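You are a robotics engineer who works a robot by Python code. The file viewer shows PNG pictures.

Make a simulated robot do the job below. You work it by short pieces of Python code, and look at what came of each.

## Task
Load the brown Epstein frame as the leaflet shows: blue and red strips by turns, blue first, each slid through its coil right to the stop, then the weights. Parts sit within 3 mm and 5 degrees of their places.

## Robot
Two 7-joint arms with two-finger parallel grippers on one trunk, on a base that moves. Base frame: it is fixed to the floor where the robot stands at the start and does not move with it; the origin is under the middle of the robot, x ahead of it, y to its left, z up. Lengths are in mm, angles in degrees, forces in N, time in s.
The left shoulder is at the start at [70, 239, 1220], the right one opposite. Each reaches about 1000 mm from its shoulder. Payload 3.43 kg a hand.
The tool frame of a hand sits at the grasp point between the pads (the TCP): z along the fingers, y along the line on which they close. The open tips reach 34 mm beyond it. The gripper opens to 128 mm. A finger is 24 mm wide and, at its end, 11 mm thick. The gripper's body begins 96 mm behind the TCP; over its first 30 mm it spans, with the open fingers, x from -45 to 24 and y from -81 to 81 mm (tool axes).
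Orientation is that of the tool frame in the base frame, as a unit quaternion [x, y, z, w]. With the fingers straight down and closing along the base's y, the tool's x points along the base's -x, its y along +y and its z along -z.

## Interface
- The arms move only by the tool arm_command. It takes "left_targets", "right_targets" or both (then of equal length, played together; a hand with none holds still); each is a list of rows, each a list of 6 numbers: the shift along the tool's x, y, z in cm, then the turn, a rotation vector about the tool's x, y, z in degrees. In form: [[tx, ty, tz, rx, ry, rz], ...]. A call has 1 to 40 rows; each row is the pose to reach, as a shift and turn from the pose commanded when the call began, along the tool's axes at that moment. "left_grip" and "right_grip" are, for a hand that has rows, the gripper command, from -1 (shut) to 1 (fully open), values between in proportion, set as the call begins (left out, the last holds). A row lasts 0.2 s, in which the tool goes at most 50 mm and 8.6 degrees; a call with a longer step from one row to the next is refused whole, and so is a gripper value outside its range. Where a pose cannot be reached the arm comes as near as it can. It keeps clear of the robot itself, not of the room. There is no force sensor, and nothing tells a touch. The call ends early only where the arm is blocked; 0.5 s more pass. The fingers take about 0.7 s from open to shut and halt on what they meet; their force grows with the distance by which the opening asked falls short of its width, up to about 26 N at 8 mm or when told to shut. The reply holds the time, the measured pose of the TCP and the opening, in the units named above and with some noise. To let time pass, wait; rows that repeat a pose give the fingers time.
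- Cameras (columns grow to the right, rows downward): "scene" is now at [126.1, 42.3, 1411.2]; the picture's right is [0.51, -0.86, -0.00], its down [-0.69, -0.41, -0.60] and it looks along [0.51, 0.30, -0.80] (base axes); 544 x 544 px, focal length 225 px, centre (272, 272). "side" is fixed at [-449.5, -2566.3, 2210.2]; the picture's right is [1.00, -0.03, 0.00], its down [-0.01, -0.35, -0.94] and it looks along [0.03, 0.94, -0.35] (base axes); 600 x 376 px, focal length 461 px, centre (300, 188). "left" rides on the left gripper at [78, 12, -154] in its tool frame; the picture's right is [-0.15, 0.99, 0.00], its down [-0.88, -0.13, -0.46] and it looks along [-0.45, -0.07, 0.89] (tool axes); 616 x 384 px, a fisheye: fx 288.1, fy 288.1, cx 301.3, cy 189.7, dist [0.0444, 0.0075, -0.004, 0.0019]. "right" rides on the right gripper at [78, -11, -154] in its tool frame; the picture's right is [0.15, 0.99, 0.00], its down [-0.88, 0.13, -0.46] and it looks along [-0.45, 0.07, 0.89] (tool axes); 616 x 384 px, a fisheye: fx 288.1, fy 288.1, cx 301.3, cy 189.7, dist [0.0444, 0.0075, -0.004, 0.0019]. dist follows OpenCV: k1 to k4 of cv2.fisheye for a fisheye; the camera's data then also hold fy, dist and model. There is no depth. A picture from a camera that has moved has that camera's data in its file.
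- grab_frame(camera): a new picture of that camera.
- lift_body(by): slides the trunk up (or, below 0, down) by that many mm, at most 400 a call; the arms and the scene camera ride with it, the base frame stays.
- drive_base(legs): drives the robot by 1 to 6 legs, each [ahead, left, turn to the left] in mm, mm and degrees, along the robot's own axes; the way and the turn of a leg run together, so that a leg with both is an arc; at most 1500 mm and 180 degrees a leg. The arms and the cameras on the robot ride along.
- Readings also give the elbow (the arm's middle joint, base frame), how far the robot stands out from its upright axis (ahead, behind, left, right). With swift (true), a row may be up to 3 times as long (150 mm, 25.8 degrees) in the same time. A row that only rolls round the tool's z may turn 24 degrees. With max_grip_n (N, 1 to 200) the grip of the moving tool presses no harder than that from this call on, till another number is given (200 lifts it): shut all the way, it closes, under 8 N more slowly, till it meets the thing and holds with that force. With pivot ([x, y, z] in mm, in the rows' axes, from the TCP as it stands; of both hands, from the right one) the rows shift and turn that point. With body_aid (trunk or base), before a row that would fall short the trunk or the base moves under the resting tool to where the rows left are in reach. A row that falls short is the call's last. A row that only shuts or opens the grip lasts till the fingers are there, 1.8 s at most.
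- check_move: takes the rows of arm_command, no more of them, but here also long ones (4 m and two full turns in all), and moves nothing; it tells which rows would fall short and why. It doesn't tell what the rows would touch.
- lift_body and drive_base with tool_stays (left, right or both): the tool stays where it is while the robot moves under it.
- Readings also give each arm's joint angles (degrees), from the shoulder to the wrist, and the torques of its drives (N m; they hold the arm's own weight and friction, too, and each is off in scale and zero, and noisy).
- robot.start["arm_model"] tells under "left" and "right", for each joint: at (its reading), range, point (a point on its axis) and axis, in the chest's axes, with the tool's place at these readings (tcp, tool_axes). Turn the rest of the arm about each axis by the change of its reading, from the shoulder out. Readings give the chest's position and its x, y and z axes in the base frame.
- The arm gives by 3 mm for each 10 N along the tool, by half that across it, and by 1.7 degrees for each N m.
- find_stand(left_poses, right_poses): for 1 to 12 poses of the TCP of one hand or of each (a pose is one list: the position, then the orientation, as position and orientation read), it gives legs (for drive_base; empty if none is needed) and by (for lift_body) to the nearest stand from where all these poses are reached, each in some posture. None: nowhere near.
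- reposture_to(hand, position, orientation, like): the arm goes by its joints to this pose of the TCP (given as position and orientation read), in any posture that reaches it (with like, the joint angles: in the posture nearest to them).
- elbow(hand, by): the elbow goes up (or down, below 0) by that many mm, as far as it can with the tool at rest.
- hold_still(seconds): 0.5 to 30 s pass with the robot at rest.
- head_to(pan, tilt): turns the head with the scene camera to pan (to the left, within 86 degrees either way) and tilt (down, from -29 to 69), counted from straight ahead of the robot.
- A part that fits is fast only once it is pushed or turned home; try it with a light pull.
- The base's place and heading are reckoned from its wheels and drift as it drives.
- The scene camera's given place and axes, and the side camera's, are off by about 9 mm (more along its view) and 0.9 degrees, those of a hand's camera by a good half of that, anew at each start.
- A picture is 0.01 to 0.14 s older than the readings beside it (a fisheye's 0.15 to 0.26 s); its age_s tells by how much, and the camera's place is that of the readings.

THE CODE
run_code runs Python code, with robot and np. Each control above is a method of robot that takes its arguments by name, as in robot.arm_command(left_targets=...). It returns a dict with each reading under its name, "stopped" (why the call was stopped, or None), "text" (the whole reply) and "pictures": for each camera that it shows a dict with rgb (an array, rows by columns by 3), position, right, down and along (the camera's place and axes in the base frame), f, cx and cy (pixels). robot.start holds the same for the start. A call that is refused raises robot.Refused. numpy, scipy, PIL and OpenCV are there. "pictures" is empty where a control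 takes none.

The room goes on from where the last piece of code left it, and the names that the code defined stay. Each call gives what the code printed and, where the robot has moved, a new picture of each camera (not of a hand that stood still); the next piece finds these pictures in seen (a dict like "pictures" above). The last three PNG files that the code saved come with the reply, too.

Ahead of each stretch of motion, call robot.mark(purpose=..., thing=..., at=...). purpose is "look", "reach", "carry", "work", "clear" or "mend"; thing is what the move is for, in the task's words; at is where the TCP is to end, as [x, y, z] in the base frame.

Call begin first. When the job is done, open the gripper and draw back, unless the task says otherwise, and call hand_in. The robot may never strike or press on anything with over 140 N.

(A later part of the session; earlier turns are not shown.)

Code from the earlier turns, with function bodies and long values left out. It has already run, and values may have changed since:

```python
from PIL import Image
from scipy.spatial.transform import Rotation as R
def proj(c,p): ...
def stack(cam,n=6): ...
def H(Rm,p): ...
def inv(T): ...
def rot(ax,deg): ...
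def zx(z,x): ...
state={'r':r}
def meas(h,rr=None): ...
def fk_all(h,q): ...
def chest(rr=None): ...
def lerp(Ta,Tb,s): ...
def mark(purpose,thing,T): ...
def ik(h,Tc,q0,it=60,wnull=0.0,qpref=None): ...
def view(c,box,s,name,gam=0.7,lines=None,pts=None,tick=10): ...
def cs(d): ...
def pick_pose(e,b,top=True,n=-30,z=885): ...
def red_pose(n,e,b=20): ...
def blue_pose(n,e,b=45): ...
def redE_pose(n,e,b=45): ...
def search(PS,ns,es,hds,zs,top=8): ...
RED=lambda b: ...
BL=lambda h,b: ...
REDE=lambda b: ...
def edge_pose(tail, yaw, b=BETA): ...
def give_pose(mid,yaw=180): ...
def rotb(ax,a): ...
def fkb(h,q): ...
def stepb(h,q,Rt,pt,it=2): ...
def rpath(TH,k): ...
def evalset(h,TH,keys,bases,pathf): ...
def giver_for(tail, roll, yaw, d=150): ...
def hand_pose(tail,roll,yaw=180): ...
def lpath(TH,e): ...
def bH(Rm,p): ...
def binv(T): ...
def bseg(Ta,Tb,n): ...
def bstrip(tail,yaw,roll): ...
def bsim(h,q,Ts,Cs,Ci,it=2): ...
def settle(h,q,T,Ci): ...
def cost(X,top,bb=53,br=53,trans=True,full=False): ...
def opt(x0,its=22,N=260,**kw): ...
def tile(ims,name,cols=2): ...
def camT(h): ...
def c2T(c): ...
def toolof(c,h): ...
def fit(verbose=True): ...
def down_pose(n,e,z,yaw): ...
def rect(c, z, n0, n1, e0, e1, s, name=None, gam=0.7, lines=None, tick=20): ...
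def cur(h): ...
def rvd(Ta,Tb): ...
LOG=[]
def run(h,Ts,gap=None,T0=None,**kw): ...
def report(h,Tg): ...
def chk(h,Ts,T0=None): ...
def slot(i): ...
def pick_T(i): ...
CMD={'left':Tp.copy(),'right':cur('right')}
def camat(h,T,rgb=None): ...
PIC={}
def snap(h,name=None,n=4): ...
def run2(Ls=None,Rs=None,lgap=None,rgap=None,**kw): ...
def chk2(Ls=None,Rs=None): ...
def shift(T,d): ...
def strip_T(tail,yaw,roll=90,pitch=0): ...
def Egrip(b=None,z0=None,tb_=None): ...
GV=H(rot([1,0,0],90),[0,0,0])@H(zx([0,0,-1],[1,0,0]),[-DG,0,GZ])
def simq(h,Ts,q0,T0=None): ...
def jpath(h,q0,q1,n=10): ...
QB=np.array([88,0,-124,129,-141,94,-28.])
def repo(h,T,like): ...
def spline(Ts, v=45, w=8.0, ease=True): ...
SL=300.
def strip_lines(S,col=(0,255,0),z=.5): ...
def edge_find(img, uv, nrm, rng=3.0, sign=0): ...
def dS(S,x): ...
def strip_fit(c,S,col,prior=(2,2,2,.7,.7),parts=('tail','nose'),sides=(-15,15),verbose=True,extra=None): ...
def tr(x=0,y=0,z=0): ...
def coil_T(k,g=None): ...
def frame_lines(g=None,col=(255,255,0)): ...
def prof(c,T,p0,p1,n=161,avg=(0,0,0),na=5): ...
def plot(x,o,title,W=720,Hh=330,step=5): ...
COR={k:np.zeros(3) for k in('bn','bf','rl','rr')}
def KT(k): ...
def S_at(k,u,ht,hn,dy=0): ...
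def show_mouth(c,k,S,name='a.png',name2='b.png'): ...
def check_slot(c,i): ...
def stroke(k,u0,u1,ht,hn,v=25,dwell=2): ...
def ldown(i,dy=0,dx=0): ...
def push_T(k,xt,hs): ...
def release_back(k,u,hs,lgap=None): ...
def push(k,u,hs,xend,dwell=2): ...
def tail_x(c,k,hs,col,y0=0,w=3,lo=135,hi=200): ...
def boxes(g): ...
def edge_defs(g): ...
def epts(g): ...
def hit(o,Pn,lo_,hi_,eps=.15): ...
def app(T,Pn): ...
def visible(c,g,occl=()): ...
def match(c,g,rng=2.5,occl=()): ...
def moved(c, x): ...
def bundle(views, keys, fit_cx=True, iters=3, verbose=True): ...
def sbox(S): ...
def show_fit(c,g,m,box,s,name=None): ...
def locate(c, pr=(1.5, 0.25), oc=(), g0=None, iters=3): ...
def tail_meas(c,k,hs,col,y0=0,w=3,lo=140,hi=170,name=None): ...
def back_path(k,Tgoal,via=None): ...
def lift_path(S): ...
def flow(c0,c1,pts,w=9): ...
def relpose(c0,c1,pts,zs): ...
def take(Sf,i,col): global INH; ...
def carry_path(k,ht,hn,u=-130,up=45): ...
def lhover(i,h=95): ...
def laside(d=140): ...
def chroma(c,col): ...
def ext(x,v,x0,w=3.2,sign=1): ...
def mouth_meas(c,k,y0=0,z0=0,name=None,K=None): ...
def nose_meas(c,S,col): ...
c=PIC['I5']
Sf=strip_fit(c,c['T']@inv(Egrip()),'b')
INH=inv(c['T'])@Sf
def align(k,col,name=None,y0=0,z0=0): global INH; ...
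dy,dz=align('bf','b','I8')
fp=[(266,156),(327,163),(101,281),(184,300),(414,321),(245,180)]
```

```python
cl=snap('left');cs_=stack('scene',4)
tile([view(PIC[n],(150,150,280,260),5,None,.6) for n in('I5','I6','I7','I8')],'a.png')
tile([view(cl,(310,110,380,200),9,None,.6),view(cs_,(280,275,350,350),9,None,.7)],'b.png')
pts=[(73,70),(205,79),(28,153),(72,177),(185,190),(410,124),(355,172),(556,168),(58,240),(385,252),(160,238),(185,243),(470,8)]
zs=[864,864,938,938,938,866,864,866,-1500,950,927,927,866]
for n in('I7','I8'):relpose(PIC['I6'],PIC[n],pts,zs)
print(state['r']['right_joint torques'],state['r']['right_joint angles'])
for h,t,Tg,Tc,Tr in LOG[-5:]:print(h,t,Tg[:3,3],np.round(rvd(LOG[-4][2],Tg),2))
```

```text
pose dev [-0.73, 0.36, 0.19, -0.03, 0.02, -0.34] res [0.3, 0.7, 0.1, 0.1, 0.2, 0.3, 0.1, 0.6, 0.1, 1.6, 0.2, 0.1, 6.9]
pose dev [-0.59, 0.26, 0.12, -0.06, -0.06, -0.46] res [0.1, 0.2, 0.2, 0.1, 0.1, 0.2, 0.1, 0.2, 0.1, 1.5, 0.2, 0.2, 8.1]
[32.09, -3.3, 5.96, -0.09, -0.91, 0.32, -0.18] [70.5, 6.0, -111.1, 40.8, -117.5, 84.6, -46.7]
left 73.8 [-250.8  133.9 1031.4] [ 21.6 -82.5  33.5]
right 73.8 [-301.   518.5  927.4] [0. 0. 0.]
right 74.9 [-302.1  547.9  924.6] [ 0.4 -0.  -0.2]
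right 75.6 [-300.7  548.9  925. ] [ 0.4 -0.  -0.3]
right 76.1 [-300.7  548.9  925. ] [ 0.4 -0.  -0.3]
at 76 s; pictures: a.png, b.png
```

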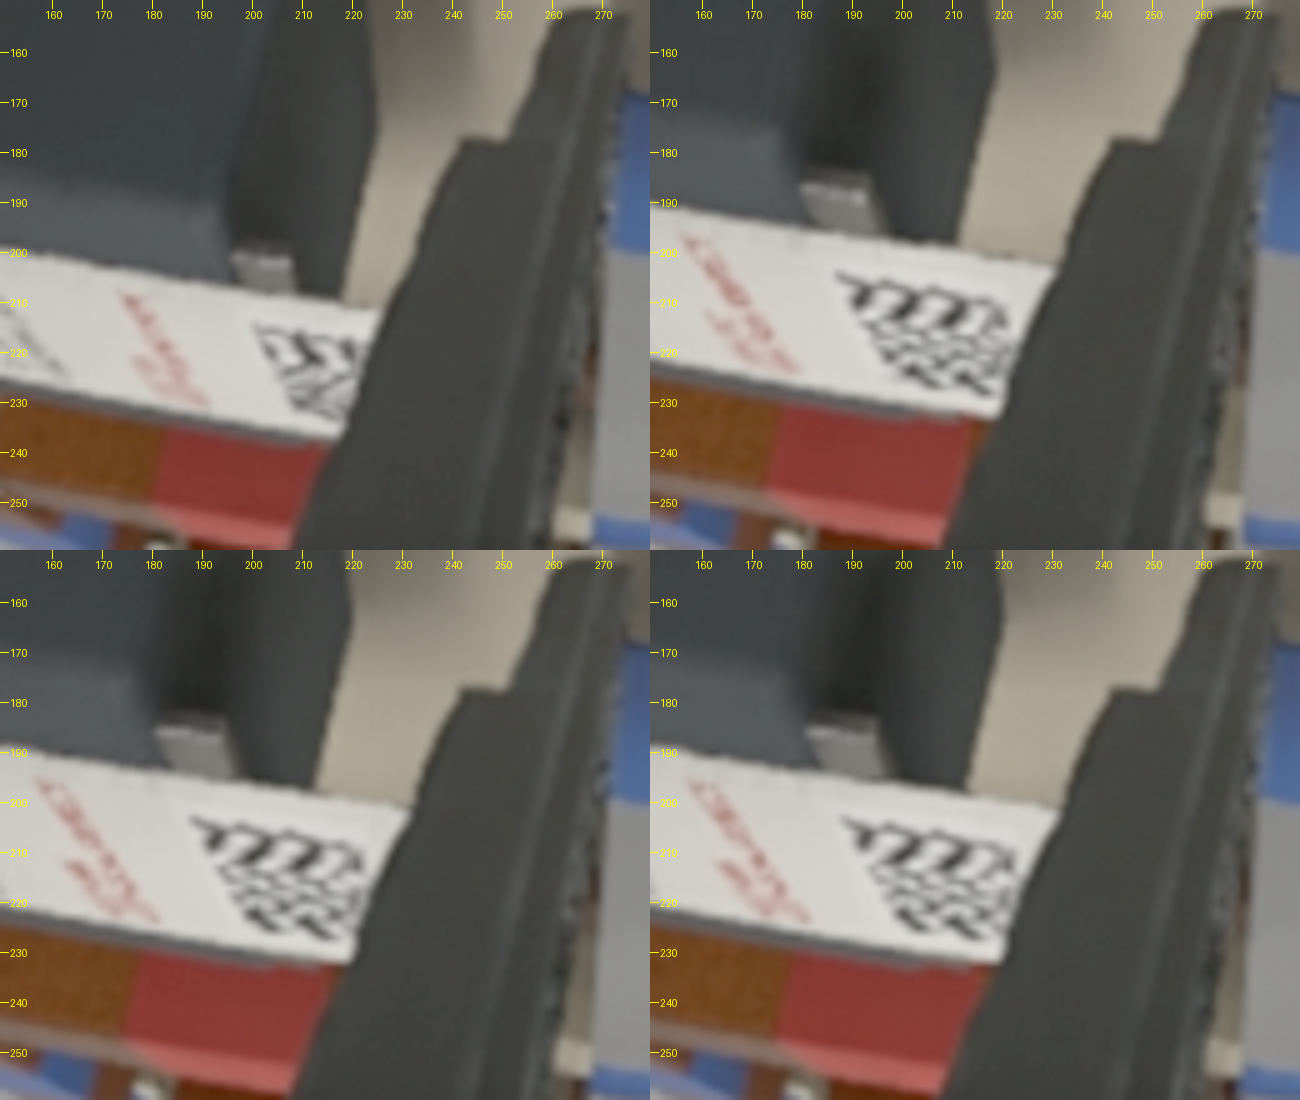

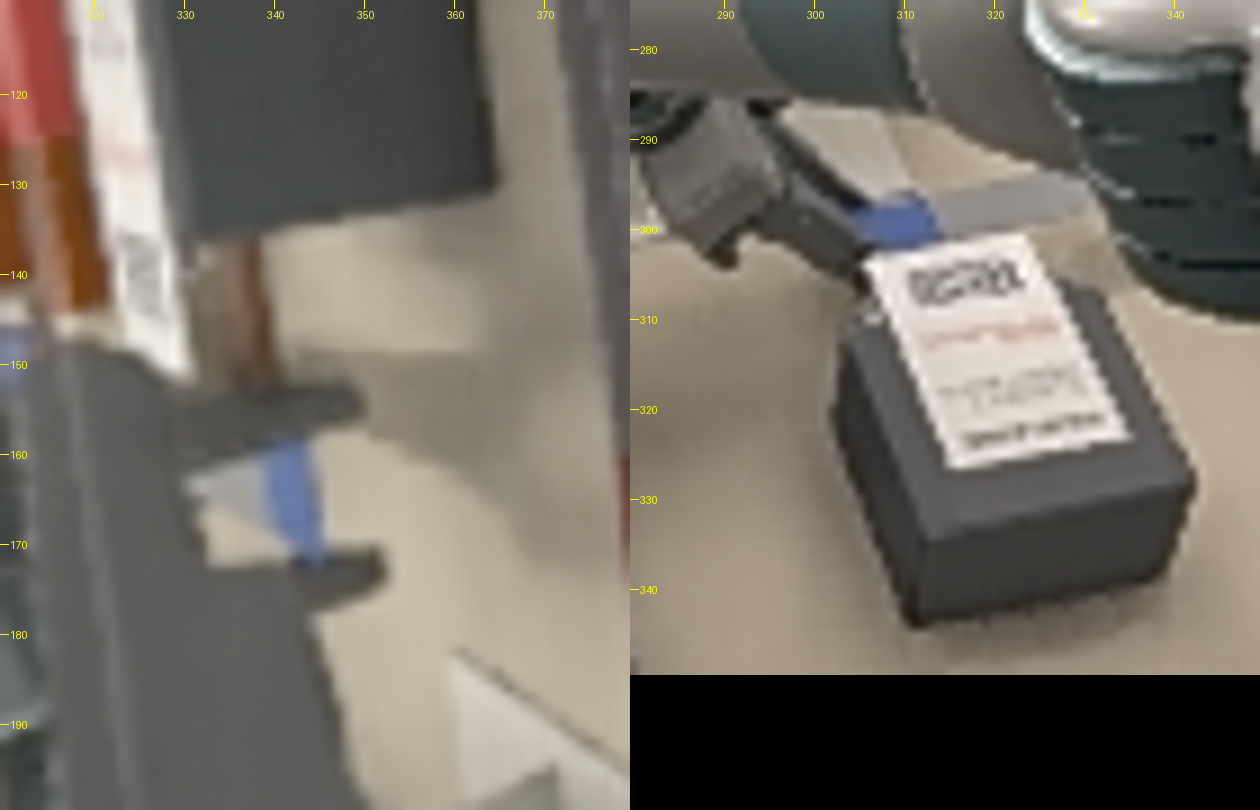

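```python
def nose_lat(c,S,col,gam,x=-275):
    y=np.linspace(-25,25,201);c2=dict(c);c2['rgb']=(c['rgb']/255.)**gam*255
    o=prof(c2,S,(x,-25,.5),(x,25,.5),201,avg=(10,0,0),na=7);d=o[:,2]-o[:,0] if col=='b' else o[:,0]+o[:,2]-2*o[:,1]
    g=np.gradient(d);a,b=ext(y,g,-15,4,1),ext(y,g,15,4,-1);return round((a+b)/2,2),round(b-a,1)
for gam in(1,1.6,2.2):
    print(gam,[(nm,)+nose_lat(PIC[nm],PIC[nm]['T']@inv(Egrip()),'b',gam) for nm in('H1c','I1','I2','G2','I5','I6','I7','I8')])
def lum_edges(c,S,x):
    y=np.linspace(-25,25,201);o=prof(c,S,(x,-25,.5),(x,25,.5),201,avg=(10,0,0),na=7);g=np.linalg.norm(np.gradient(o,axis=0),axis=1);return round(ext(y,g,-15,2.5,1),1),round(ext(y,g,15,2.5,1),1)
for x in(-100,-170,-220):print(x,[(nm,)+lum_edges(PIC[nm],PIC[nm]['T']@inv(Egrip()),x) for nm in('H1c','I1','I2','G2','I5','I6','I7','I8')])
C=chest();q=np.array(state['r']['right_joint angles']);q,_,_=ik('right',inv(C)@CMD['right'],q)
for d in([1,0,0],[0,10,0],[0,0,1]):
    q2,_,_=ik('right',inv(C)@shift(CMD['right'],np.array(d)*10/np.linalg.norm(d)),q);print(d,np.round((q2-q)/10,3).tolist())
```

```text
1 [('H1c', np.float64(1.01), np.float64(30.6)), ('I1', np.float64(0.42), np.float64(29.2)), ('I2', np.float64(0.45), np.float64(30.0)), ('G2', np.float64(-0.27), np.float64(30.3)), ('I5', np.float64(-0.44), np.float64(29.1)), ('I6', np.float64(-0.78), np.float64(29.5)), ('I7', np.float64(-0.08), np.float64(29.3)), ('I8', np.float64(0.25), np.float64(29.4))]
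1.6 [('H1c', np.float64(1.11), np.float64(29.8)), ('I1', np.float64(0.43), np.float64(30.7)), ('I2', np.float64(0.52), np.float64(30.2)), ('G2', np.float64(-0.25), np.float64(29.2)), ('I5', np.float64(-0.21), np.float64(30.2)), ('I6', np.float64(-0.24), np.float64(29.6)), ('I7', np.float64(-0.52), np.float64(29.3)), ('I8', np.float64(-0.42), np.float64(29.4))]
2.2 [('H1c', np.float64(1.14), np.float64(29.2)), ('I1', np.float64(0.41), np.float64(31.3)), ('I2', np.float64(0.57), np.float64(30.3)), ('G2', np.float64(-0.3), np.float64(28.4)), ('I5', np.float64(-0.07), np.float64(30.6)), ('I6', np.float64(-0.0), np.float64(29.5)), ('I7', np.float64(-0.78), np.float64(29.1)), ('I8', np.float64(-0.73), np.float64(29.3))]
-100 [('H1c', np.float64(-15.2), np.float64(15.7)), ('I1', np.float64(-14.8), np.float64(17.2)), ('I2', np.float64(-15.2), np.float64(15.4)), ('G2', np.float64(-15.3), np.float64(15.0)), ('I5', np.float64(-15.1), np.float64(15.1)), ('I6', np.float64(-15.2), np.float64(15.1)), ('I7', np.float64(-15.2), np.float64(15.1)), ('I8', np.float64(-15.2), np.float64(15.1))]
-170 [('H1c', np.float64(-15.3), np.float64(16.1)), ('I1', np.float64(-15.3), np.float64(16.0)), ('I2', np.float64(-14.9), np.float64(16.3)), ('G2', np.float64(-14.0), np.float64(15.0)), ('I5', np.float64(-16.4), np.float64(14.9)), ('I6', np.float64(-16.3), np.float64(14.9)), ('I7', np.float64(-16.4), np.float64(14.9)), ('I8', np.float64(-15.6), np.float64(14.9))]
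-220 [('H1c', np.float64(-14.1), np.float64(16.1)), ('I1', np.float64(-14.7), np.float64(15.4)), ('I2', np.float64(-15.5), np.float64(16.9)), ('G2', np.float64(-15.0), np.float64(15.3)), ('I5', np.float64(-14.9), np.float64(15.2)), ('I6', np.float64(-14.8), np.float64(15.5)), ('I7', np.float64(-16.4), np.float64(15.3)), ('I8', np.float64(-16.5), np.float64(15.5))]
[1, 0, 0] [0.052, 0.201, -0.024, 0.514, -0.03, 0.115, 0.288]
[0, 10, 0] [0.013, 0.1, -0.006, 0.057, -0.008, -0.039, -0.025]
[0, 0, 1] [0.107, 0.1, 0.011, 0.257, 0.016, 0.113, 0.083]
at 76 s; pictures: none, as the robot has not moved
```

```python
def chroma(c,col):
    a=(c['rgb']/255.)**1.6*400
    return a[...,2]-a[...,0] if col=='b' else a[...,0]+a[...,2]-2*a[...,1]
def nose_meas(c,S,col):
    ny,w=nose_lat(c,S,col,1.6);print('nose centre',ny,'width',w);return ny,None
c=PIC['I8'];Sf=strip_fit(c,c['T']@INH,'b');INH=inv(c['T'])@Sf;print(COR['bf'],nose_meas(c,Sf,'b'))
def dq_of(Ts,h='right'):
    C=chest();q,_,_=ik(h,inv(C)@CMD[h],state['r'][h+'_joint angles']);out=[]
    for T in Ts:
        q2=q.copy()
        for _ in range(3):
            Tq,pts,axs=fk_all(h,q2);Tc=inv(C)@T;e=np.r_[(Tc[:3,3]-Tq[:3,3])/300,R.from_matrix(Tc[:3,:3]@Tq[:3,:3].T).as_rotvec()]
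            J=np.vstack([np.cross(axs,Tq[:3,3]-pts).T/300.,axs.T]);q2=q2+np.degrees(np.linalg.pinv(J)@e)
        out.append(np.round(q2-q,2).tolist());q=q2
    return out
Ta=S_at('bf',-97.3,3,6)@inv(INH);print(dq_of([CMD['right'],Ta]),rvd(CMD['right'],Ta))
run2(Rs=[Ta]*4)
dy,dz=align('bf','b','I9')
```

```text
strip fit [0.52, 0.0, 0.35, 0.07, -0.06] rms 0.26 tail [0.5 0.  0.3] nose [ 0.5 -0.4  0. ] str 35
nose centre -0.17 width 29.9
[-3.   1.3 -0.4] (np.float64(-0.17), None)
[[-0.0, -0.0, 0.0, -0.0, 0.0, -0.0, -0.0], [0.02, 0.23, -0.09, 0.3, -0.11, -0.09, -0.0]] [ 0.1 -0.   0.2]
right t=77.0 stopped None at [-299.8  551.8  924.1] err [ 0.7  1.2 -0.7] [0.04, -0.15, 0.12] read-cam [-1.2 -0.1  1. ] gap 29.2 q [70, 6, -111, 41, -118, 84, -47]
strip fit [0.28, 0.03, 0.15, 0.06, -0.02] rms 0.25 tail [0.3 0.  0.1] nose [ 0.3 -0.3  0. ] str 37
nose centre 0.02 width 29.6
mouth bf valleys -20.9 22.0 centre 0.55 roof peak 15.1 valley 18.5
nose in coil frame [97.6 -0.3  6.5] -> off centre -0.81, underside height 6.63
at 77 s; pictures: scene, side, a.png
```

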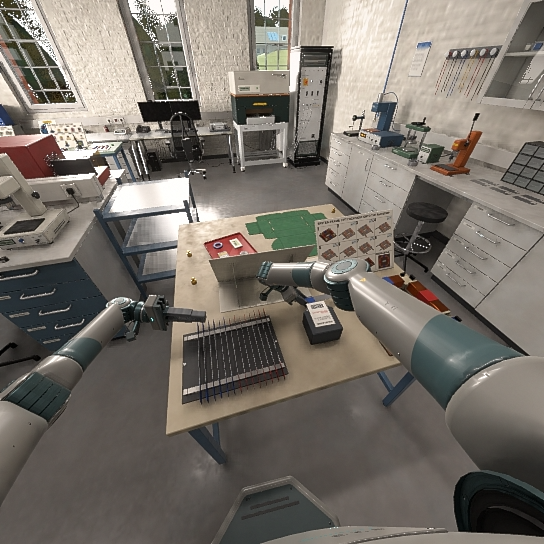

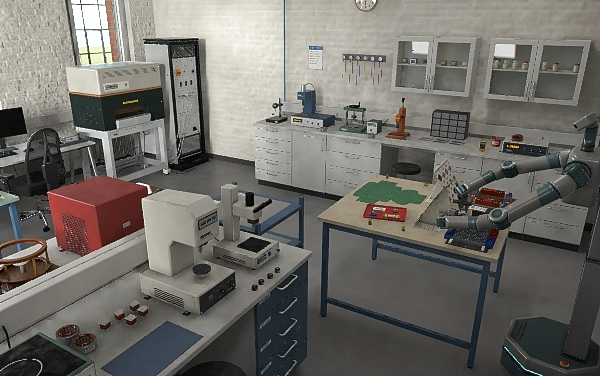

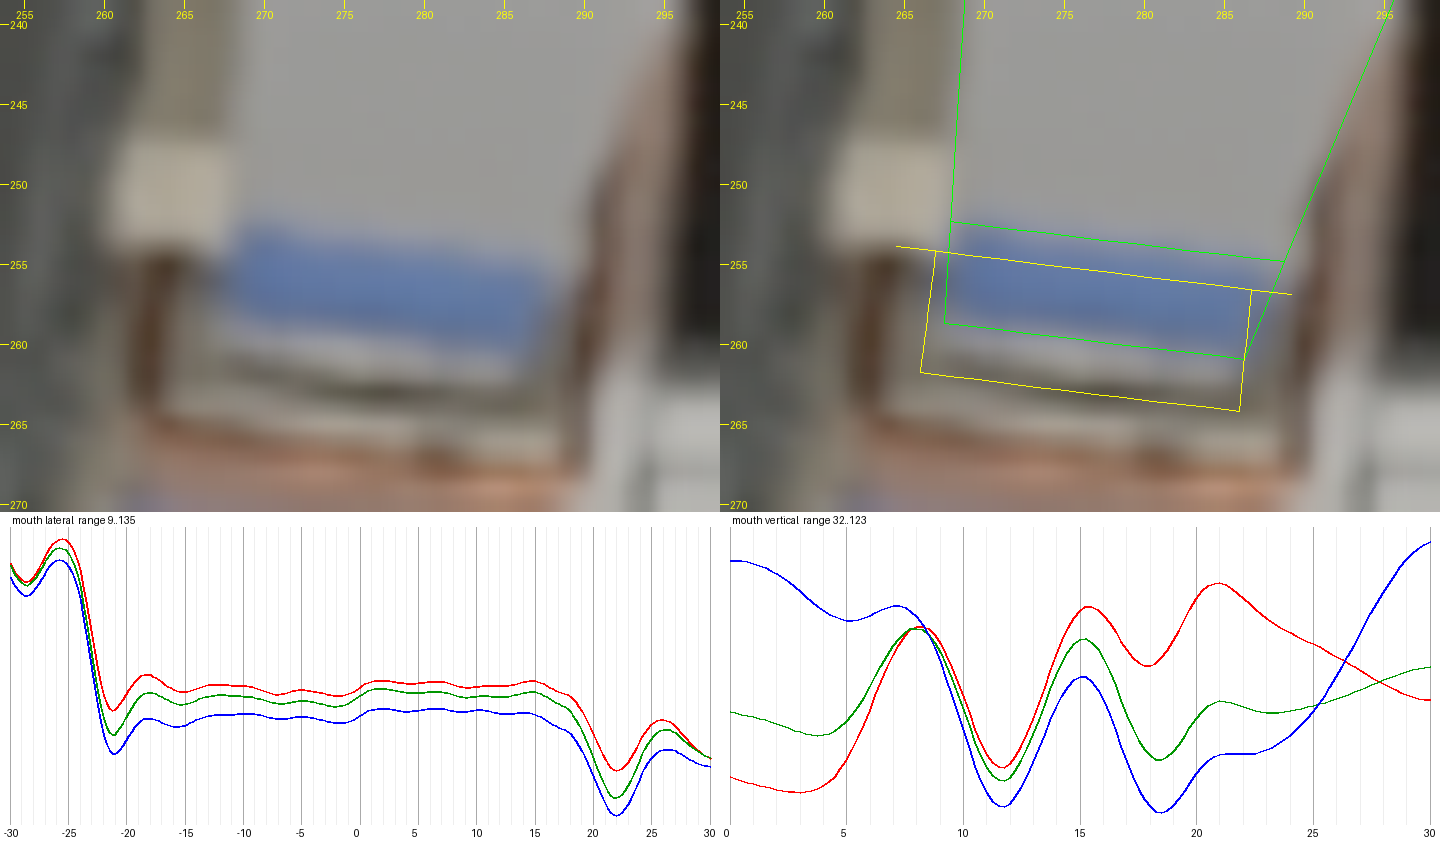

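```python
def enter(k,col,ht,hn,u0,u1=-86):
    us=np.linspace(u0,u1,4)[1:];Rs=[S_at(k,u,ht,hn)@inv(INH) for u in us];run2(Rs=Rs+[Rs[-1]]*2)
    c=snap('right','E');c['gap']=29;S0=CMD['right']@INH
    Sf=strip_fit(c,S0,col,parts=('tail',),prior=(2,1,1,.3,.3));slip=(inv(S0)@Sf)[0,3]
    K=KT(k);lag=((cur('right')[:3,3]+meas('right')[:3,3])/2-CMD['right'][:3,3])@K[:3,0]
    yc,zc,ims=mouth_meas(c,k);print('slip %.1f lag %.1f'%(slip,lag),state['r']['right_joint torques'])
    u,v=proj(c,(K@[95,0,6,1])[:3]);view(c,(int(u)-22,int(v)-20,int(u)+23,int(v)+12),16,'b.png',.55,tick=5)
    return abs(slip)<1.2 and lag<2.5
def lto(i,h=95):
    return spline([CMD['left'],shift(pick_T(i),[0,0,h])])
ok=enter('bf','b',3,6,-97.3)
if ok:
    Rs=stroke('bf',-86,118,3,6);Ls=lto(16);Ls=Ls+[Ls[-1]]*2
    t=chk2(Ls,Rs);print(len(Ls),len(Rs),t)
    if 'short' not in t:
        run2(Ls,Rs)
        c=snap('right','I10');c['gap']=29;Sf=strip_fit(c,CMD['right']@INH,'b',parts=('tail',),prior=(2,1,1,.3,.3))
        cc,xd=locate(c,oc=(sbox(Sf),));view(cc,(0,60,420,300),3,'a.png',lines=frame_lines()+strip_lines(Sf))
        cl=snap('left','L10');check_slot(cl,16)
```

```text
right t=78.3 stopped None at [-300.4  563.1  925.5] err [0.  1.  0.9] [0.01, -0.07, 0.17] read-cam [ 1.2 -0.8  0.1] gap 29.2 q [71, 7, -112, 42, -118, 84, -47]
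strip fit [0.1, 0.02, -0.16, 0.07, 0.36] rms 0.25 tail [ 0.1  0.  -0.2] nose [ 0.1 -0.4  1.7] str 33
mouth bf valleys -20.3 22.0 centre 0.87 roof peak 14.6 valley 18.2
slip 0.1 lag -0.6 [32.66, -2.41, 6.23, 0.13, -0.85, 0.41, -0.17]
14 12 every row is in reach
left t=82.5 stopped None at [-158.2  381.5 1006.4] err [0.6 0.3 1.4] [0.23, -0.21, -0.15] read-cam [-1.5 -0.2 -0.7] gap 12.2 q [73, 3, -95, 79, 74, -81, 83]
right t=82.5 stopped None at [-295.6  766.2  925.3] err [1.2 0.1 0.7] [-0.05, -0.13, 0.17] read-cam [ 0.1 -0.7 -0.5] gap 29.2 q [71, 21, -112, 37, -118, 72, -61]
strip fit [-0.31, -0.03, -0.28, 0.04, 0.3] rms 0.24 tail [-0.3 -0.  -0.3] nose [-0.3 -0.2  1.3] str 29
locate 107 med 0.24 [-0.67, -3.51, 0.24, 0.26, -0.19, 0.03]
slot 16 top edge y [-0.2 -0.3 -0.4] expected lean -0.7 paint edge 0.0
at 83 s; pictures: scene, right, left, side, b.png, a.png
```

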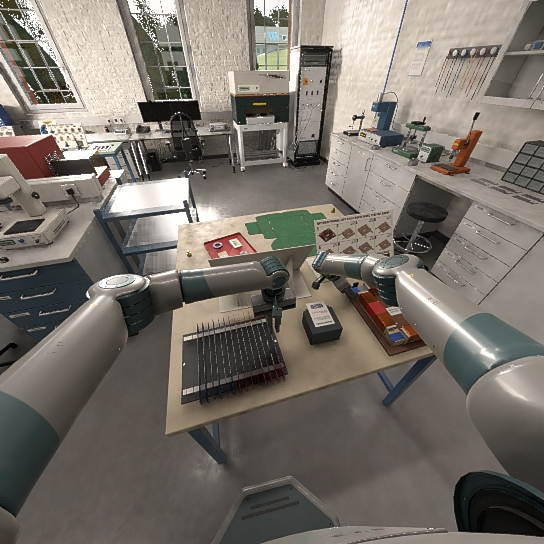

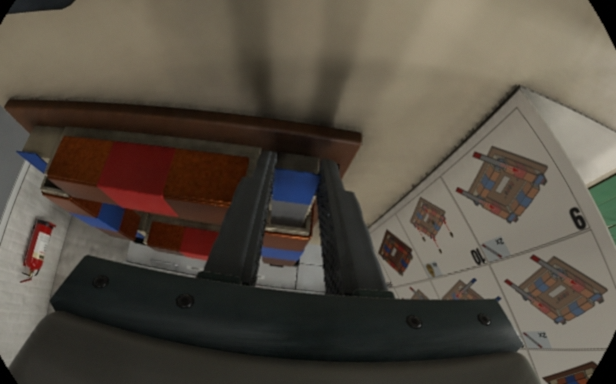

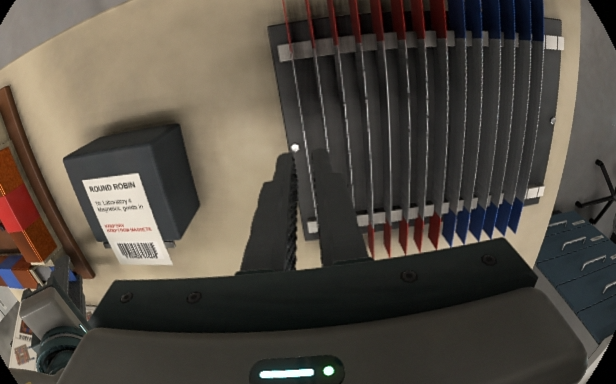

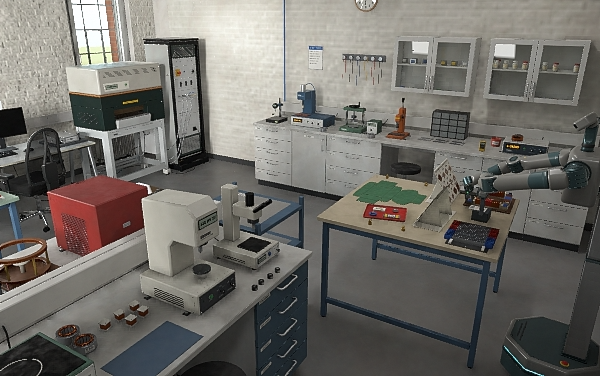

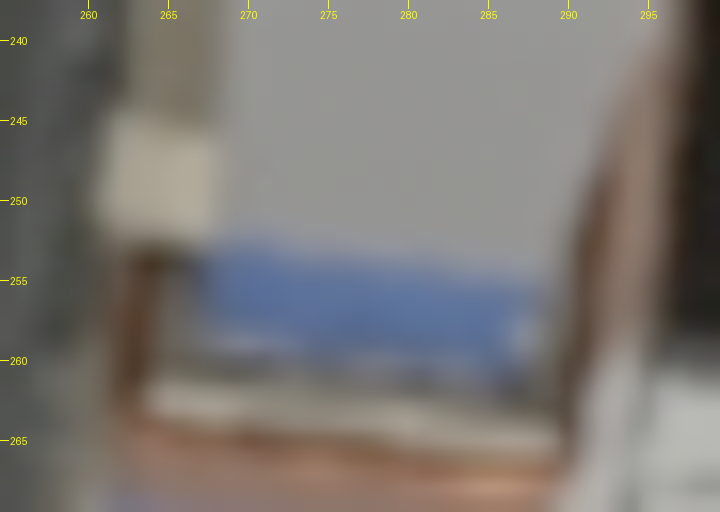

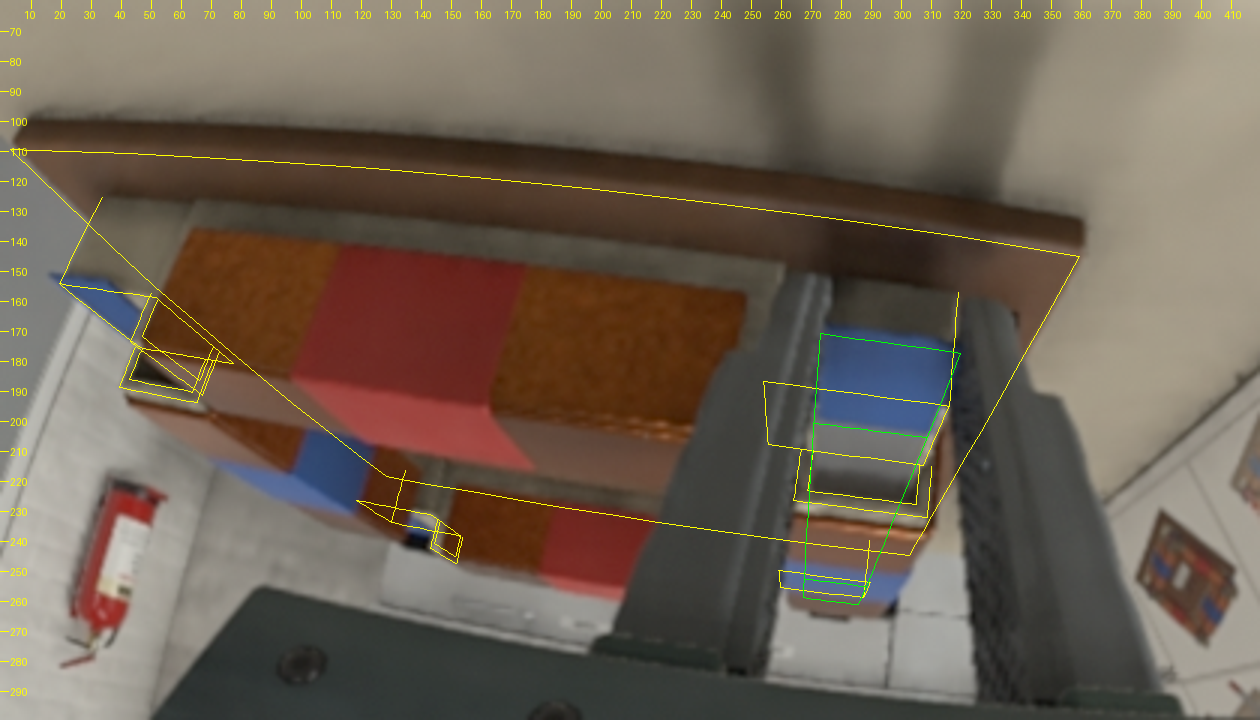

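```python
def release_back(k,u,hs,Ls=None,lgap=None):
    T0=CMD['right'];Tb=push_T(k,SL-u+5,hs)
    run2(Ls,[T0,T0,lerp(T0,Tb,.35),lerp(T0,Tb,.8),Tb],rgap=41,lgap=lgap)
def push(k,u,hs,xend,dwell=2,lgap=None):
    T0=CMD['right'];x0=SL-u+5
    xs=x0+(xend-x0)*np.array([.25,.55,.8,.94,1])
    run2(None,[T0,T0]+[push_T(k,x,hs) for x in xs]+[push_T(k,xend,hs)]*dwell,rgap=12,lgap=lgap)
def verify(k,hs,col,name):
    c=snap('right',name);c['gap']=12;cc,xd=locate(c,oc=(sbox(KT(k)@tr(152,0,hs+.5)),))
    xe=tail_meas(cc,k,hs,col,1,name='b.png');print('TAIL',k,'%.1f'%xe,'torques',state['r']['right_joint torques']);PIC[name+'c']=cc
    view(c,(230,110,370,250),6,'a.png',.55);return xe
mark('work','blue strip 2 to its stop',push_T('bf',144,0))
release_back('bf',118,0,ldown(16))
push('bf',118,0,144,lgap=0)
verify('bf',0,'b','P3');check_slot(snap('left'),16)
```

```text
left t=84.1 stopped None at [-159.2  380.9  909.7] err [-0.4 -0.3 -0.3] [0.1, -0.23, -0.08] read-cam [-0.4  1.7  1.6] gap 12.2 q [66, 0, -99, 68, 70, -74, 78]
right t=84.1 stopped None at [-297.6  740.   933.5] err [-0.3  0.5  0.8] [0.11, -0.11, -0.08] read-cam [ 0.7 -1.3  1.6] gap 41.0 q [72, 21, -112, 42, -118, 75, -58]
left t=86.2 stopped None at [-158.5  381.4  910.1] err [0.4 0.2 0.1] [0.33, -0.2, 0.05] read-cam [-0.9  0.7  1.3] gap 0.0 q [66, 0, -99, 68, 70, -74, 78]
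right t=86.2 stopped None at [-297.6  781.   934.7] err [-1.1 -1.5  2.1] [-0.06, -0.22, 0.03] read-cam [-0.3 -1.2 -1.5] gap 12.1 q [71, 22, -111, 36, -117, 71, -63]
locate 138 med 0.21 [-1.67, -5.42, 0.94, 0.3, -0.24, -0.03]
TAIL bf 149.2 torques [30.09, 3.66, 4.7, -3.53, -1.49, -0.13, -0.26]
slot 16 top edge y [0.1 0.1 0.8] expected lean -0.7 paint edge -1.0
at 86 s; pictures: scene, right, left, side, b.png, a.png
```

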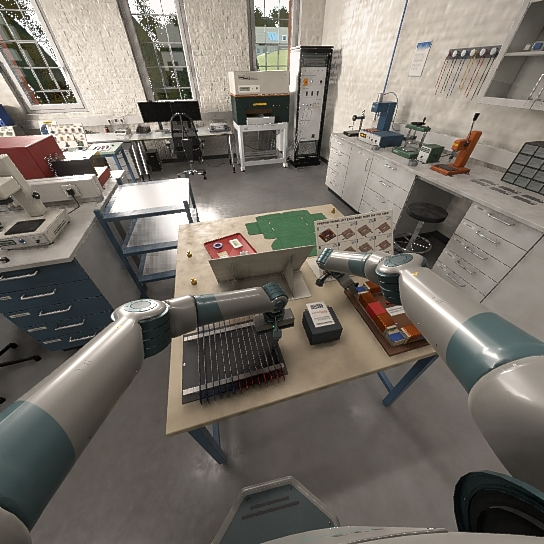

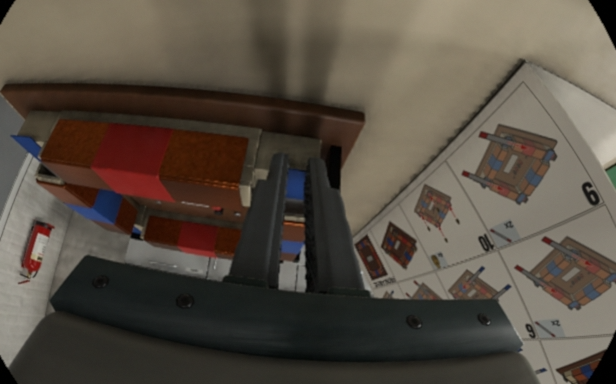

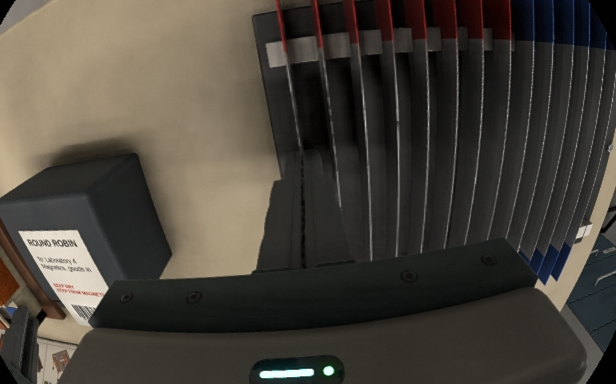

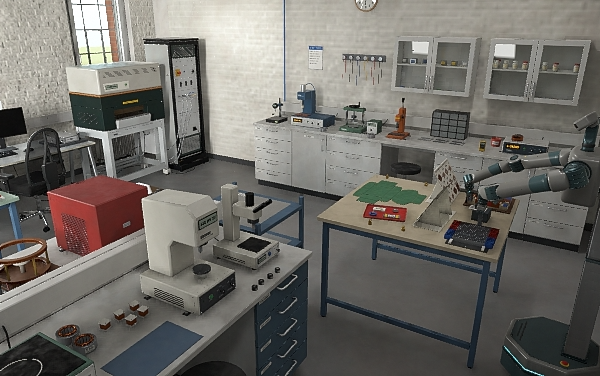

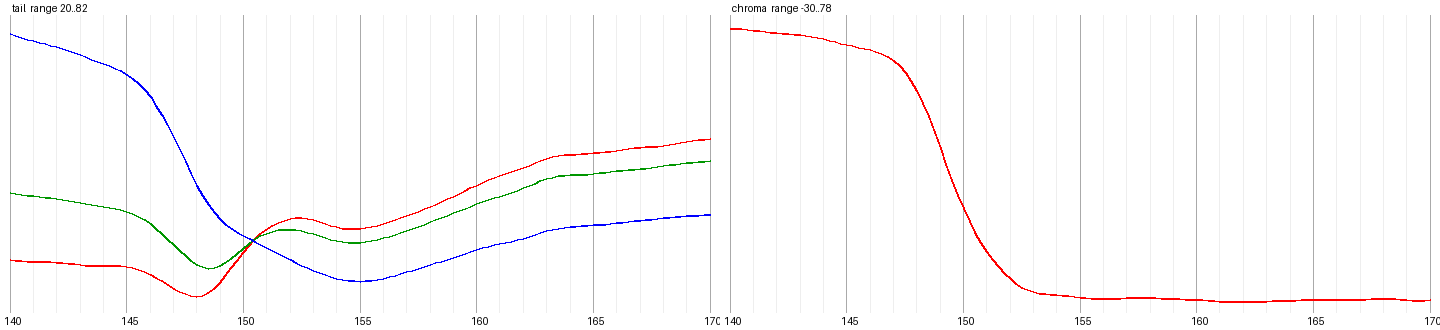

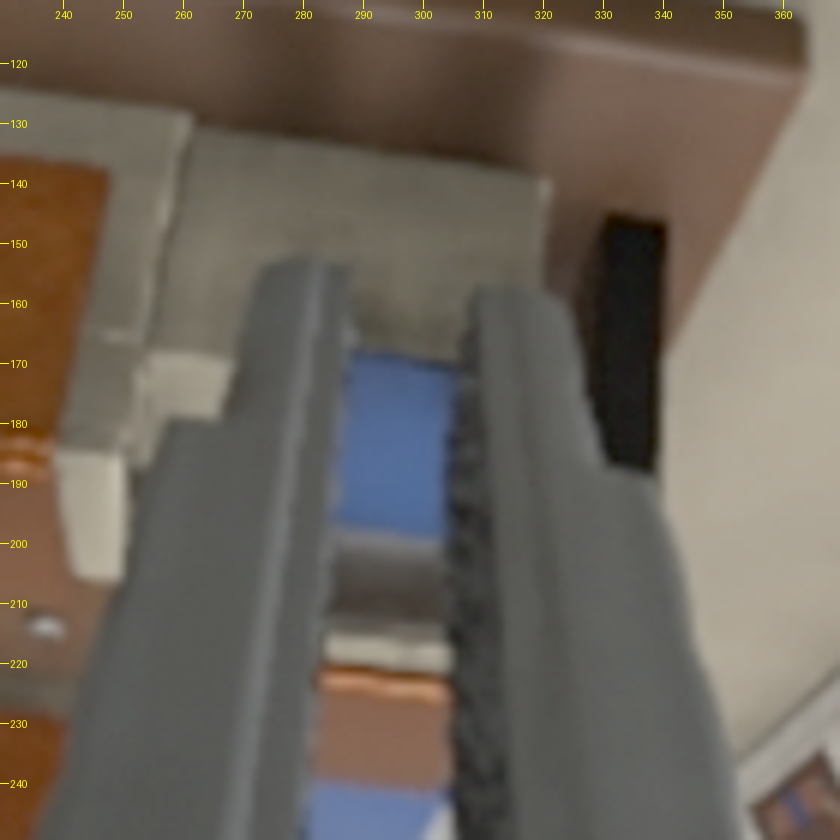

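```python
SR=strip_T([-49,513,990],192,26)
TH=SR@Egrip();TpreR=TH@tr(z=-60)
qr,e,_=ik('right',inv(chest())@TH,[-3,19,15,102,86,-83,0]);print(qr,e);QR=simq('right',[TpreR],qr);print(QR,TpreR[:3,3])
T0=CMD['right'];K=KT('bf')
Rup=spline([T0,shift(T0,K[:3,0]*20+[0,0,12]),shift(T0,K[:3,0]*30+[60,0,130])])
qu=simq('right',Rup,state['r']['right_joint angles']);print(qu)
jpath('right',qu[0],QR[0])
INH0=inv(Egrip())
for k in('rl','rr'):
    Ts=[TH,S_at(k,-165,50,50)@Egrip(),S_at(k,-130,4,6)@Egrip()];a=simq('right',Ts,QR[0]);b=simq('right',[S_at(k,119,4,6)@Egrip(),push_T(k,144,1)],a[0]);print(k,a,b)
```

```text
[ -3.9  18.3  15.2 103.5  86.2 -82.6   0.9] (np.float64(3.435270662780302e-05), np.float64(2.9495641775529804e-06))
(array([ -6.,  23.,  21., 104.,  92., -86.,   1.]), 29, np.float64(0.0), array([ 394.,  650., 1041.])) [ -24.8  575.3 1017.3]
(array([  85.,   37., -113.,   76., -118.,   89.,  -48.]), 26, np.float64(0.0), array([  33.,  748., 1392.]))
0.0 tip [-233.  773. 1031.] z [ 0.   0.6 -0.8] wrist [-239.  605. 1242.] elbow [  31.  745. 1389.]
0.1 tip [-222.  555.  952.] z [ 0. -0. -1.] wrist [-229.  556. 1222.] elbow [  33.  734. 1338.]
0.2 tip [-224.  359.  995.] z [-0.  -0.6 -0.8] wrist [-217.  523. 1209.] elbow [  44.  724. 1288.]
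0.3 tip [-262.  261. 1110.] z [-0.2 -0.9 -0.3] wrist [-203.  508. 1202.] elbow [  62.  714. 1240.]
0.4 tip [-329.  281. 1211.] z [-0.5 -0.9  0.1] wrist [-188.  511. 1195.] elbow [  89.  705. 1194.]
0.5 tip [-388.  379. 1234.] z [-0.8 -0.6  0.2] wrist [-169.  530. 1186.] elbow [ 124.  696. 1152.]
0.6 tip [-403.  487. 1173.] z [-1.  -0.3  0. ] wrist [-145.  565. 1172.] elbow [ 166.  687. 1115.]
0.7 tip [-362.  555. 1075.] z [-0.9 -0.2 -0.3] wrist [-110.  611. 1154.] elbow [ 215.  679. 1085.]
0.8 tip [-275.  572.  997.] z [-0.8 -0.3 -0.5] wrist [ -61.  665. 1133.] elbow [ 269.  671. 1062.]
0.9 tip [-165.  561.  975.] z [-0.6 -0.6 -0.5] wrist [   3.  721. 1114.] elbow [ 329.  662. 1047.]
1.0 tip [ -42.  555. 1007.] z [-0.5 -0.8 -0.3] wrist [  82.  775. 1102.] elbow [ 392.  653. 1042.]
rl (array([-45.,  14.,  50., 117.,  67., -62., -45.]), 15, np.float64(0.0), array([ 650.,  578., 1129.])) (array([-12.,  25.,  30., 107.,  43., -71., -24.]), 23, np.float64(0.0), array([ 436.,  663., 1053.]))
rr (array([-30.,  38.,  59.,  70.,  80., -71., -69.]), 30, np.float64(0.0), array([ 537.,  749., 1149.])) (array([  3.,  46.,  31.,  59.,  66., -65., -54.]), 38, np.float64(0.0), array([ 354.,  800., 1150.]))
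at 86 s; pictures: none, as the robot has not moved
```

```python
C=chest();hd=np.degrees(np.arctan2(C[1,0],C[0,0]));print(C[:3,3],hd)
DEST={'bn':([-51,515,914],[-48,785,914],90),'bf':([-301,515,914],[-298,785,914],90),'rl':([265,815,914],[-15,820,914],179),'rr':([265,1065,914],[-15,1070,914],179)}
def costR(X,full=False):
    N=len(X);Cs=np.tile(C,(N,1,1));Ci=binv(Cs);rep=lambda T:np.tile(T,(N,1,1));E=Egrip()
    S_=bstrip(X[:,0:3],X[:,3],X[:,4]);q0=settle('right',X[:,5:12],S_@E,Ci);M={};TR={};Q={'h':q0}
    q,M['pre'],TR['pre']=bsim('right',q0,[S_@E,S_@E@tr(z=-30),S_@E@tr(z=-60)],Cs,Ci);Q['pre']=q
    for k in('rl','rr'):
        a,b,yw=DEST[k];Ta=rep(H(rot([0,0,1],yw-180),a)@E);Tb=rep(H(rot([0,0,1],yw-180),b)@E);Tu=Ta.copy();Tu[:,2,3]+=50;Tu[:,0,3]+=20
        q,M[k],TR[k]=bsim('right',q0,[S_@E]+bseg(S_@E,Tu,14)+[Ta]+bseg(Ta,Tb,6),Cs,Ci);Q[k]=q
    for e in(233,380):
        Tp=rep(H(zx([0,0,-1],[1,0,0]),[-160,e,911]));Tu=Tp.copy();Tu[:,2,3]+=80
        q=settle('left',np.tile([66,0,-99,68,70,-74,78.] if e>300 else [62,20,-92,85,66,-75,72.],(N,1)),Tp,Ci);q,M[e],TR[e]=bsim('left',q,[Tp,Tu]+bseg(Tu,S_@GV,8),Cs,Ci);Q[e]=q
    ms=np.array(list(M.values()));tr_=np.array(list(TR.values()))
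    low=X[:,2]-85*np.sin(np.radians(X[:,4]))+100*np.cos(np.radians(X[:,4]))
    c=np.log(np.exp(-ms/4).sum(0))*4+tr_.sum(0)/100+np.clip(950-low,0,None)/3
    if full:return {k:round(v[0]) for k,v in M.items()},{k:round(v[0]) for k,v in TR.items()},{k:v[0].round().tolist() for k,v in Q.items()}
    return c
def optR(x0,its=25,N=300):
    mu=np.array(x0,float);sd=np.r_[50,70,20,15,20,[15]*7];rng=np.random.default_rng(1);bst=(1e9,None)
    lo_=np.r_[-110,300,995,150,0,[-200]*7];hi_=np.r_[150,750,1060,230,90,[200]*7]
    for i in range(its):
        X=np.clip(mu+sd*rng.standard_normal((N,len(mu))),lo_,hi_);c=costR(X);o=np.argsort(c)[:N//8]
        if c[o[0]]<bst[0]:bst=(c[o[0]],X[o[0]].copy())
        sd=.5*sd+.5*np.sqrt(((X[o]-mu)**2).mean(0));mu=X[o].mean(0)
    print(round(bst[0],1),bst[1][:5].round());[print('  ',z) for z in costR(bst[1][None],True)];return bst[1]
xr=optR([-49,513,1000,185,60,-10,15,30,110,-100,80,160])
xr2=optR([-49,513,1000,192,26,-3,19,15,102,86,-83,0])
```

```text
[ 405.3  232.  1433.5] 174.353234197746
-8.8 [-58. 671. 996. 214.  58.]
   {'pre': 19, 'rl': 17, 'rr': 19, 233: 20, 380: 21}
   {'pre': 5, 'rl': 100, 'rr': 104, 233: 71, 380: 77}
   {'h': [7.0, 39.0, 10.0, 92.0, -95.0, 93.0, 153.0], 'pre': [6.0, 43.0, 14.0, 92.0, -90.0, 96.0, 153.0], 'rl': [-10.0, 24.0, 29.0, 105.0, -137.0, 71.0, 155.0], 'rr': [7.0, 47.0, 28.0, 55.0, -114.0, 64.0, 124.0], 233: [42.0, -3.0, -75.0, 82.0, 9.0, -46.0, 127.0], 380: [47.0, -2.0, -82.0, 82.0, 9.0, -45.0, 135.0]}
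-13.9 [ 16. 505. 995. 187.  22.]
   {'pre': 28, 'rl': 19, 'rr': 28, 233: 25, 380: 23}
   {'pre': 6, 'rl': 90, 'rr': 113, 233: 27, 380: 25}
   {'h': [-14.0, 12.0, 23.0, 112.0, 87.0, -84.0, 2.0], 'pre': [-16.0, 16.0, 29.0, 113.0, 94.0, -87.0, 2.0], 'rl': [-9.0, 23.0, 30.0, 105.0, 42.0, -72.0, -26.0], 'rr': [7.0, 46.0, 29.0, 55.0, 65.0, -64.0, -56.0], 233: [62.0, 2.0, -84.0, 87.0, 60.0, -71.0, 96.0], 380: [67.0, 3.0, -90.0, 87.0, 64.0, -66.0, 99.0]}
at 86 s; pictures: none, as the robot has not moved
```

```python
SR=strip_T([-58,671,1000],214,58)
TH=SR@Egrip();TpreR=TH@tr(z=-60)
qr,e,_=ik('right',inv(chest())@TH,[7,39,10,92,-95,93,153]);QR=simq('right',[TpreR],qr);print(QR,TpreR[:3,3])
Rup=spline([T0,shift(T0,K[:3,0]*20+[0,0,12]),shift(T0,K[:3,0]*30+[50,0,110])])
qu=simq('right',Rup,state['r']['right_joint angles']);print(qu)
jpath('right',qu[0],QR[0])
for k in('rl','rr'):
    Ts=[TH,S_at(k,-185,50,50)@Egrip(),S_at(k,-160,4,6)@Egrip()];a=simq('right',Ts,QR[0]);b=simq('right',[S_at(k,119,4,6)@Egrip(),push_T(k,144,1)],a[0]);print(k,a,b)
    Tu=shift(push_T(k,144,1),[35,0,110]);u=simq('right',[Tu],b[0]);print(u)
    if k=='rl':jpath('right',u[0],QB)
Ls=lift_path(SR);print(chk2(Ls),simq('left',Ls,state['r']['left_joint angles']),(SR@GV)[:3,3])
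```

```text
(array([  6.,  43.,  14.,  93., -90.,  96., 154.]), 18, np.float64(0.0), array([ 332.,  780., 1130.])) [ -46.1  718.8 1052.8]
(array([  83.,   35., -113.,   72., -118.,   86.,  -49.]), 29, np.float64(0.0), array([  25.,  736., 1379.]))
0.0 tip [-244.  767. 1008.] z [ 0.   0.6 -0.8] wrist [-248.  603. 1222.] elbow [  24.  733. 1376.]
0.1 tip [-222.  698.  965.] z [ 0.1  0.4 -0.9] wrist [-239.  583. 1209.] elbow [  35.  736. 1335.]
0.2 tip [-201.  638.  940.] z [ 0.1  0.2 -1. ] wrist [-229.  576. 1202.] elbow [  52.  739. 1296.]
0.3 tip [-182.  592.  931.] z [ 0.1  0.  -1. ] wrist [-218.  583. 1198.] elbow [  74.  742. 1260.]
0.4 tip [-166.  561.  932.] z [ 0.1 -0.2 -1. ] wrist [-205.  604. 1196.] elbow [ 100.  747. 1228.]
0.5 tip [-153.  548.  942.] z [ 0.1 -0.3 -0.9] wrist [-187.  636. 1195.] elbow [ 131.  752. 1199.]
0.6 tip [-140.  551.  955.] z [ 0.1 -0.5 -0.9] wrist [-163.  677. 1193.] elbow [ 165.  757. 1175.]
0.7 tip [-127.  570.  972.] z [ 0.  -0.6 -0.8] wrist [-131.  726. 1192.] elbow [ 203.  763. 1156.]
0.8 tip [-110.  602.  989.] z [-0.1 -0.7 -0.8] wrist [ -90.  778. 1193.] elbow [ 244.  769. 1142.]
0.9 tip [ -88.  644. 1009.] z [-0.2 -0.7 -0.7] wrist [ -41.  831. 1198.] elbow [ 286.  774. 1133.]
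1.0 tip [ -58.  693. 1030.] z [-0.3 -0.7 -0.7] wrist [  17.  881. 1209.] elbow [ 330.  780. 1130.]
rl (array([ -46.,   11.,   54.,  116., -110.,   64.,  130.]), 15, np.float64(0.0), array([ 659.,  557., 1132.])) (array([ -11.,   23.,   31.,  107., -137.,   73.,  154.]), 18, np.float64(0.0), array([ 429.,  653., 1047.]))
(array([ -14.,   28.,   39.,  122., -131.,   86.,  164.]), 8, np.float64(0.0), array([ 447.,  691., 1070.]))
0.0 tip [  12.  817. 1016.] z [-0.6  0.  -0.8] wrist [ 179.  814. 1228.] elbow [ 450.  689. 1069.]
0.1 tip [ -77.  687. 1018.] z [-0.6 -0.2 -0.7] wrist [  94.  738. 1220.] elbow [ 379.  670. 1050.]
0.2 tip [-139.  550. 1045.] z [-0.6 -0.4 -0.7] wrist [  26.  648. 1235.] elbow [ 305.  650. 1045.]
0.3 tip [-166.  417. 1085.] z [-0.5 -0.5 -0.7] wrist [ -19.  551. 1267.] elbow [ 232.  629. 1054.]
0.4 tip [-161.  299. 1122.] z [-0.5 -0.6 -0.7] wrist [ -35.  454. 1304.] elbow [ 163.  607. 1077.]
0.5 tip [-129.  204. 1144.] z [-0.4 -0.6 -0.7] wrist [ -24.  364. 1334.] elbow [ 101.  586. 1111.]
0.6 tip [ -85.  140. 1144.] z [-0.3 -0.6 -0.8] wrist [   6.  290. 1349.] elbow [  47.  565. 1156.]
0.7 tip [ -45.  114. 1122.] z [-0.3 -0.5 -0.8] wrist [  46.  237. 1344.] elbow [   4.  544. 1210.]
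0.8 tip [ -23.  126. 1086.] z [-0.4 -0.3 -0.9] wrist [  82.  210. 1320.] elbow [ -30.  526. 1269.]
0.9 tip [ -29.  175. 1052.] z [-0.5 -0.1 -0.9] wrist [ 103.  212. 1285.] elbow [ -52.  508. 1333.]
1.0 tip [ -63.  255. 1037.] z [-0.6  0.1 -0.8] wrist [ 104.  241. 1249.] elbow [ -64.  493. 1400.]
rr (array([-32.,  37.,  62.,  69., -99.,  73., 108.]), 18, np.float64(0.0), array([ 550.,  742., 1150.])) (array([   3.,   46.,   31.,   59., -114.,   65.,  125.]), 35, np.float64(0.0), array([ 352.,  799., 1149.]))
(array([  -7.,   51.,   41.,   75., -111.,   75.,  137.]), 35, np.float64(0.0), array([ 406.,  819., 1176.]))
every row is in reach (array([ 47.,  -2., -81.,  83.,   9., -45., 134.]), 21, np.float64(0.0), array([  10.,   78., 1144.])) [-152.5  578.6 1014.8]
at 86 s; pictures: scene, side
```

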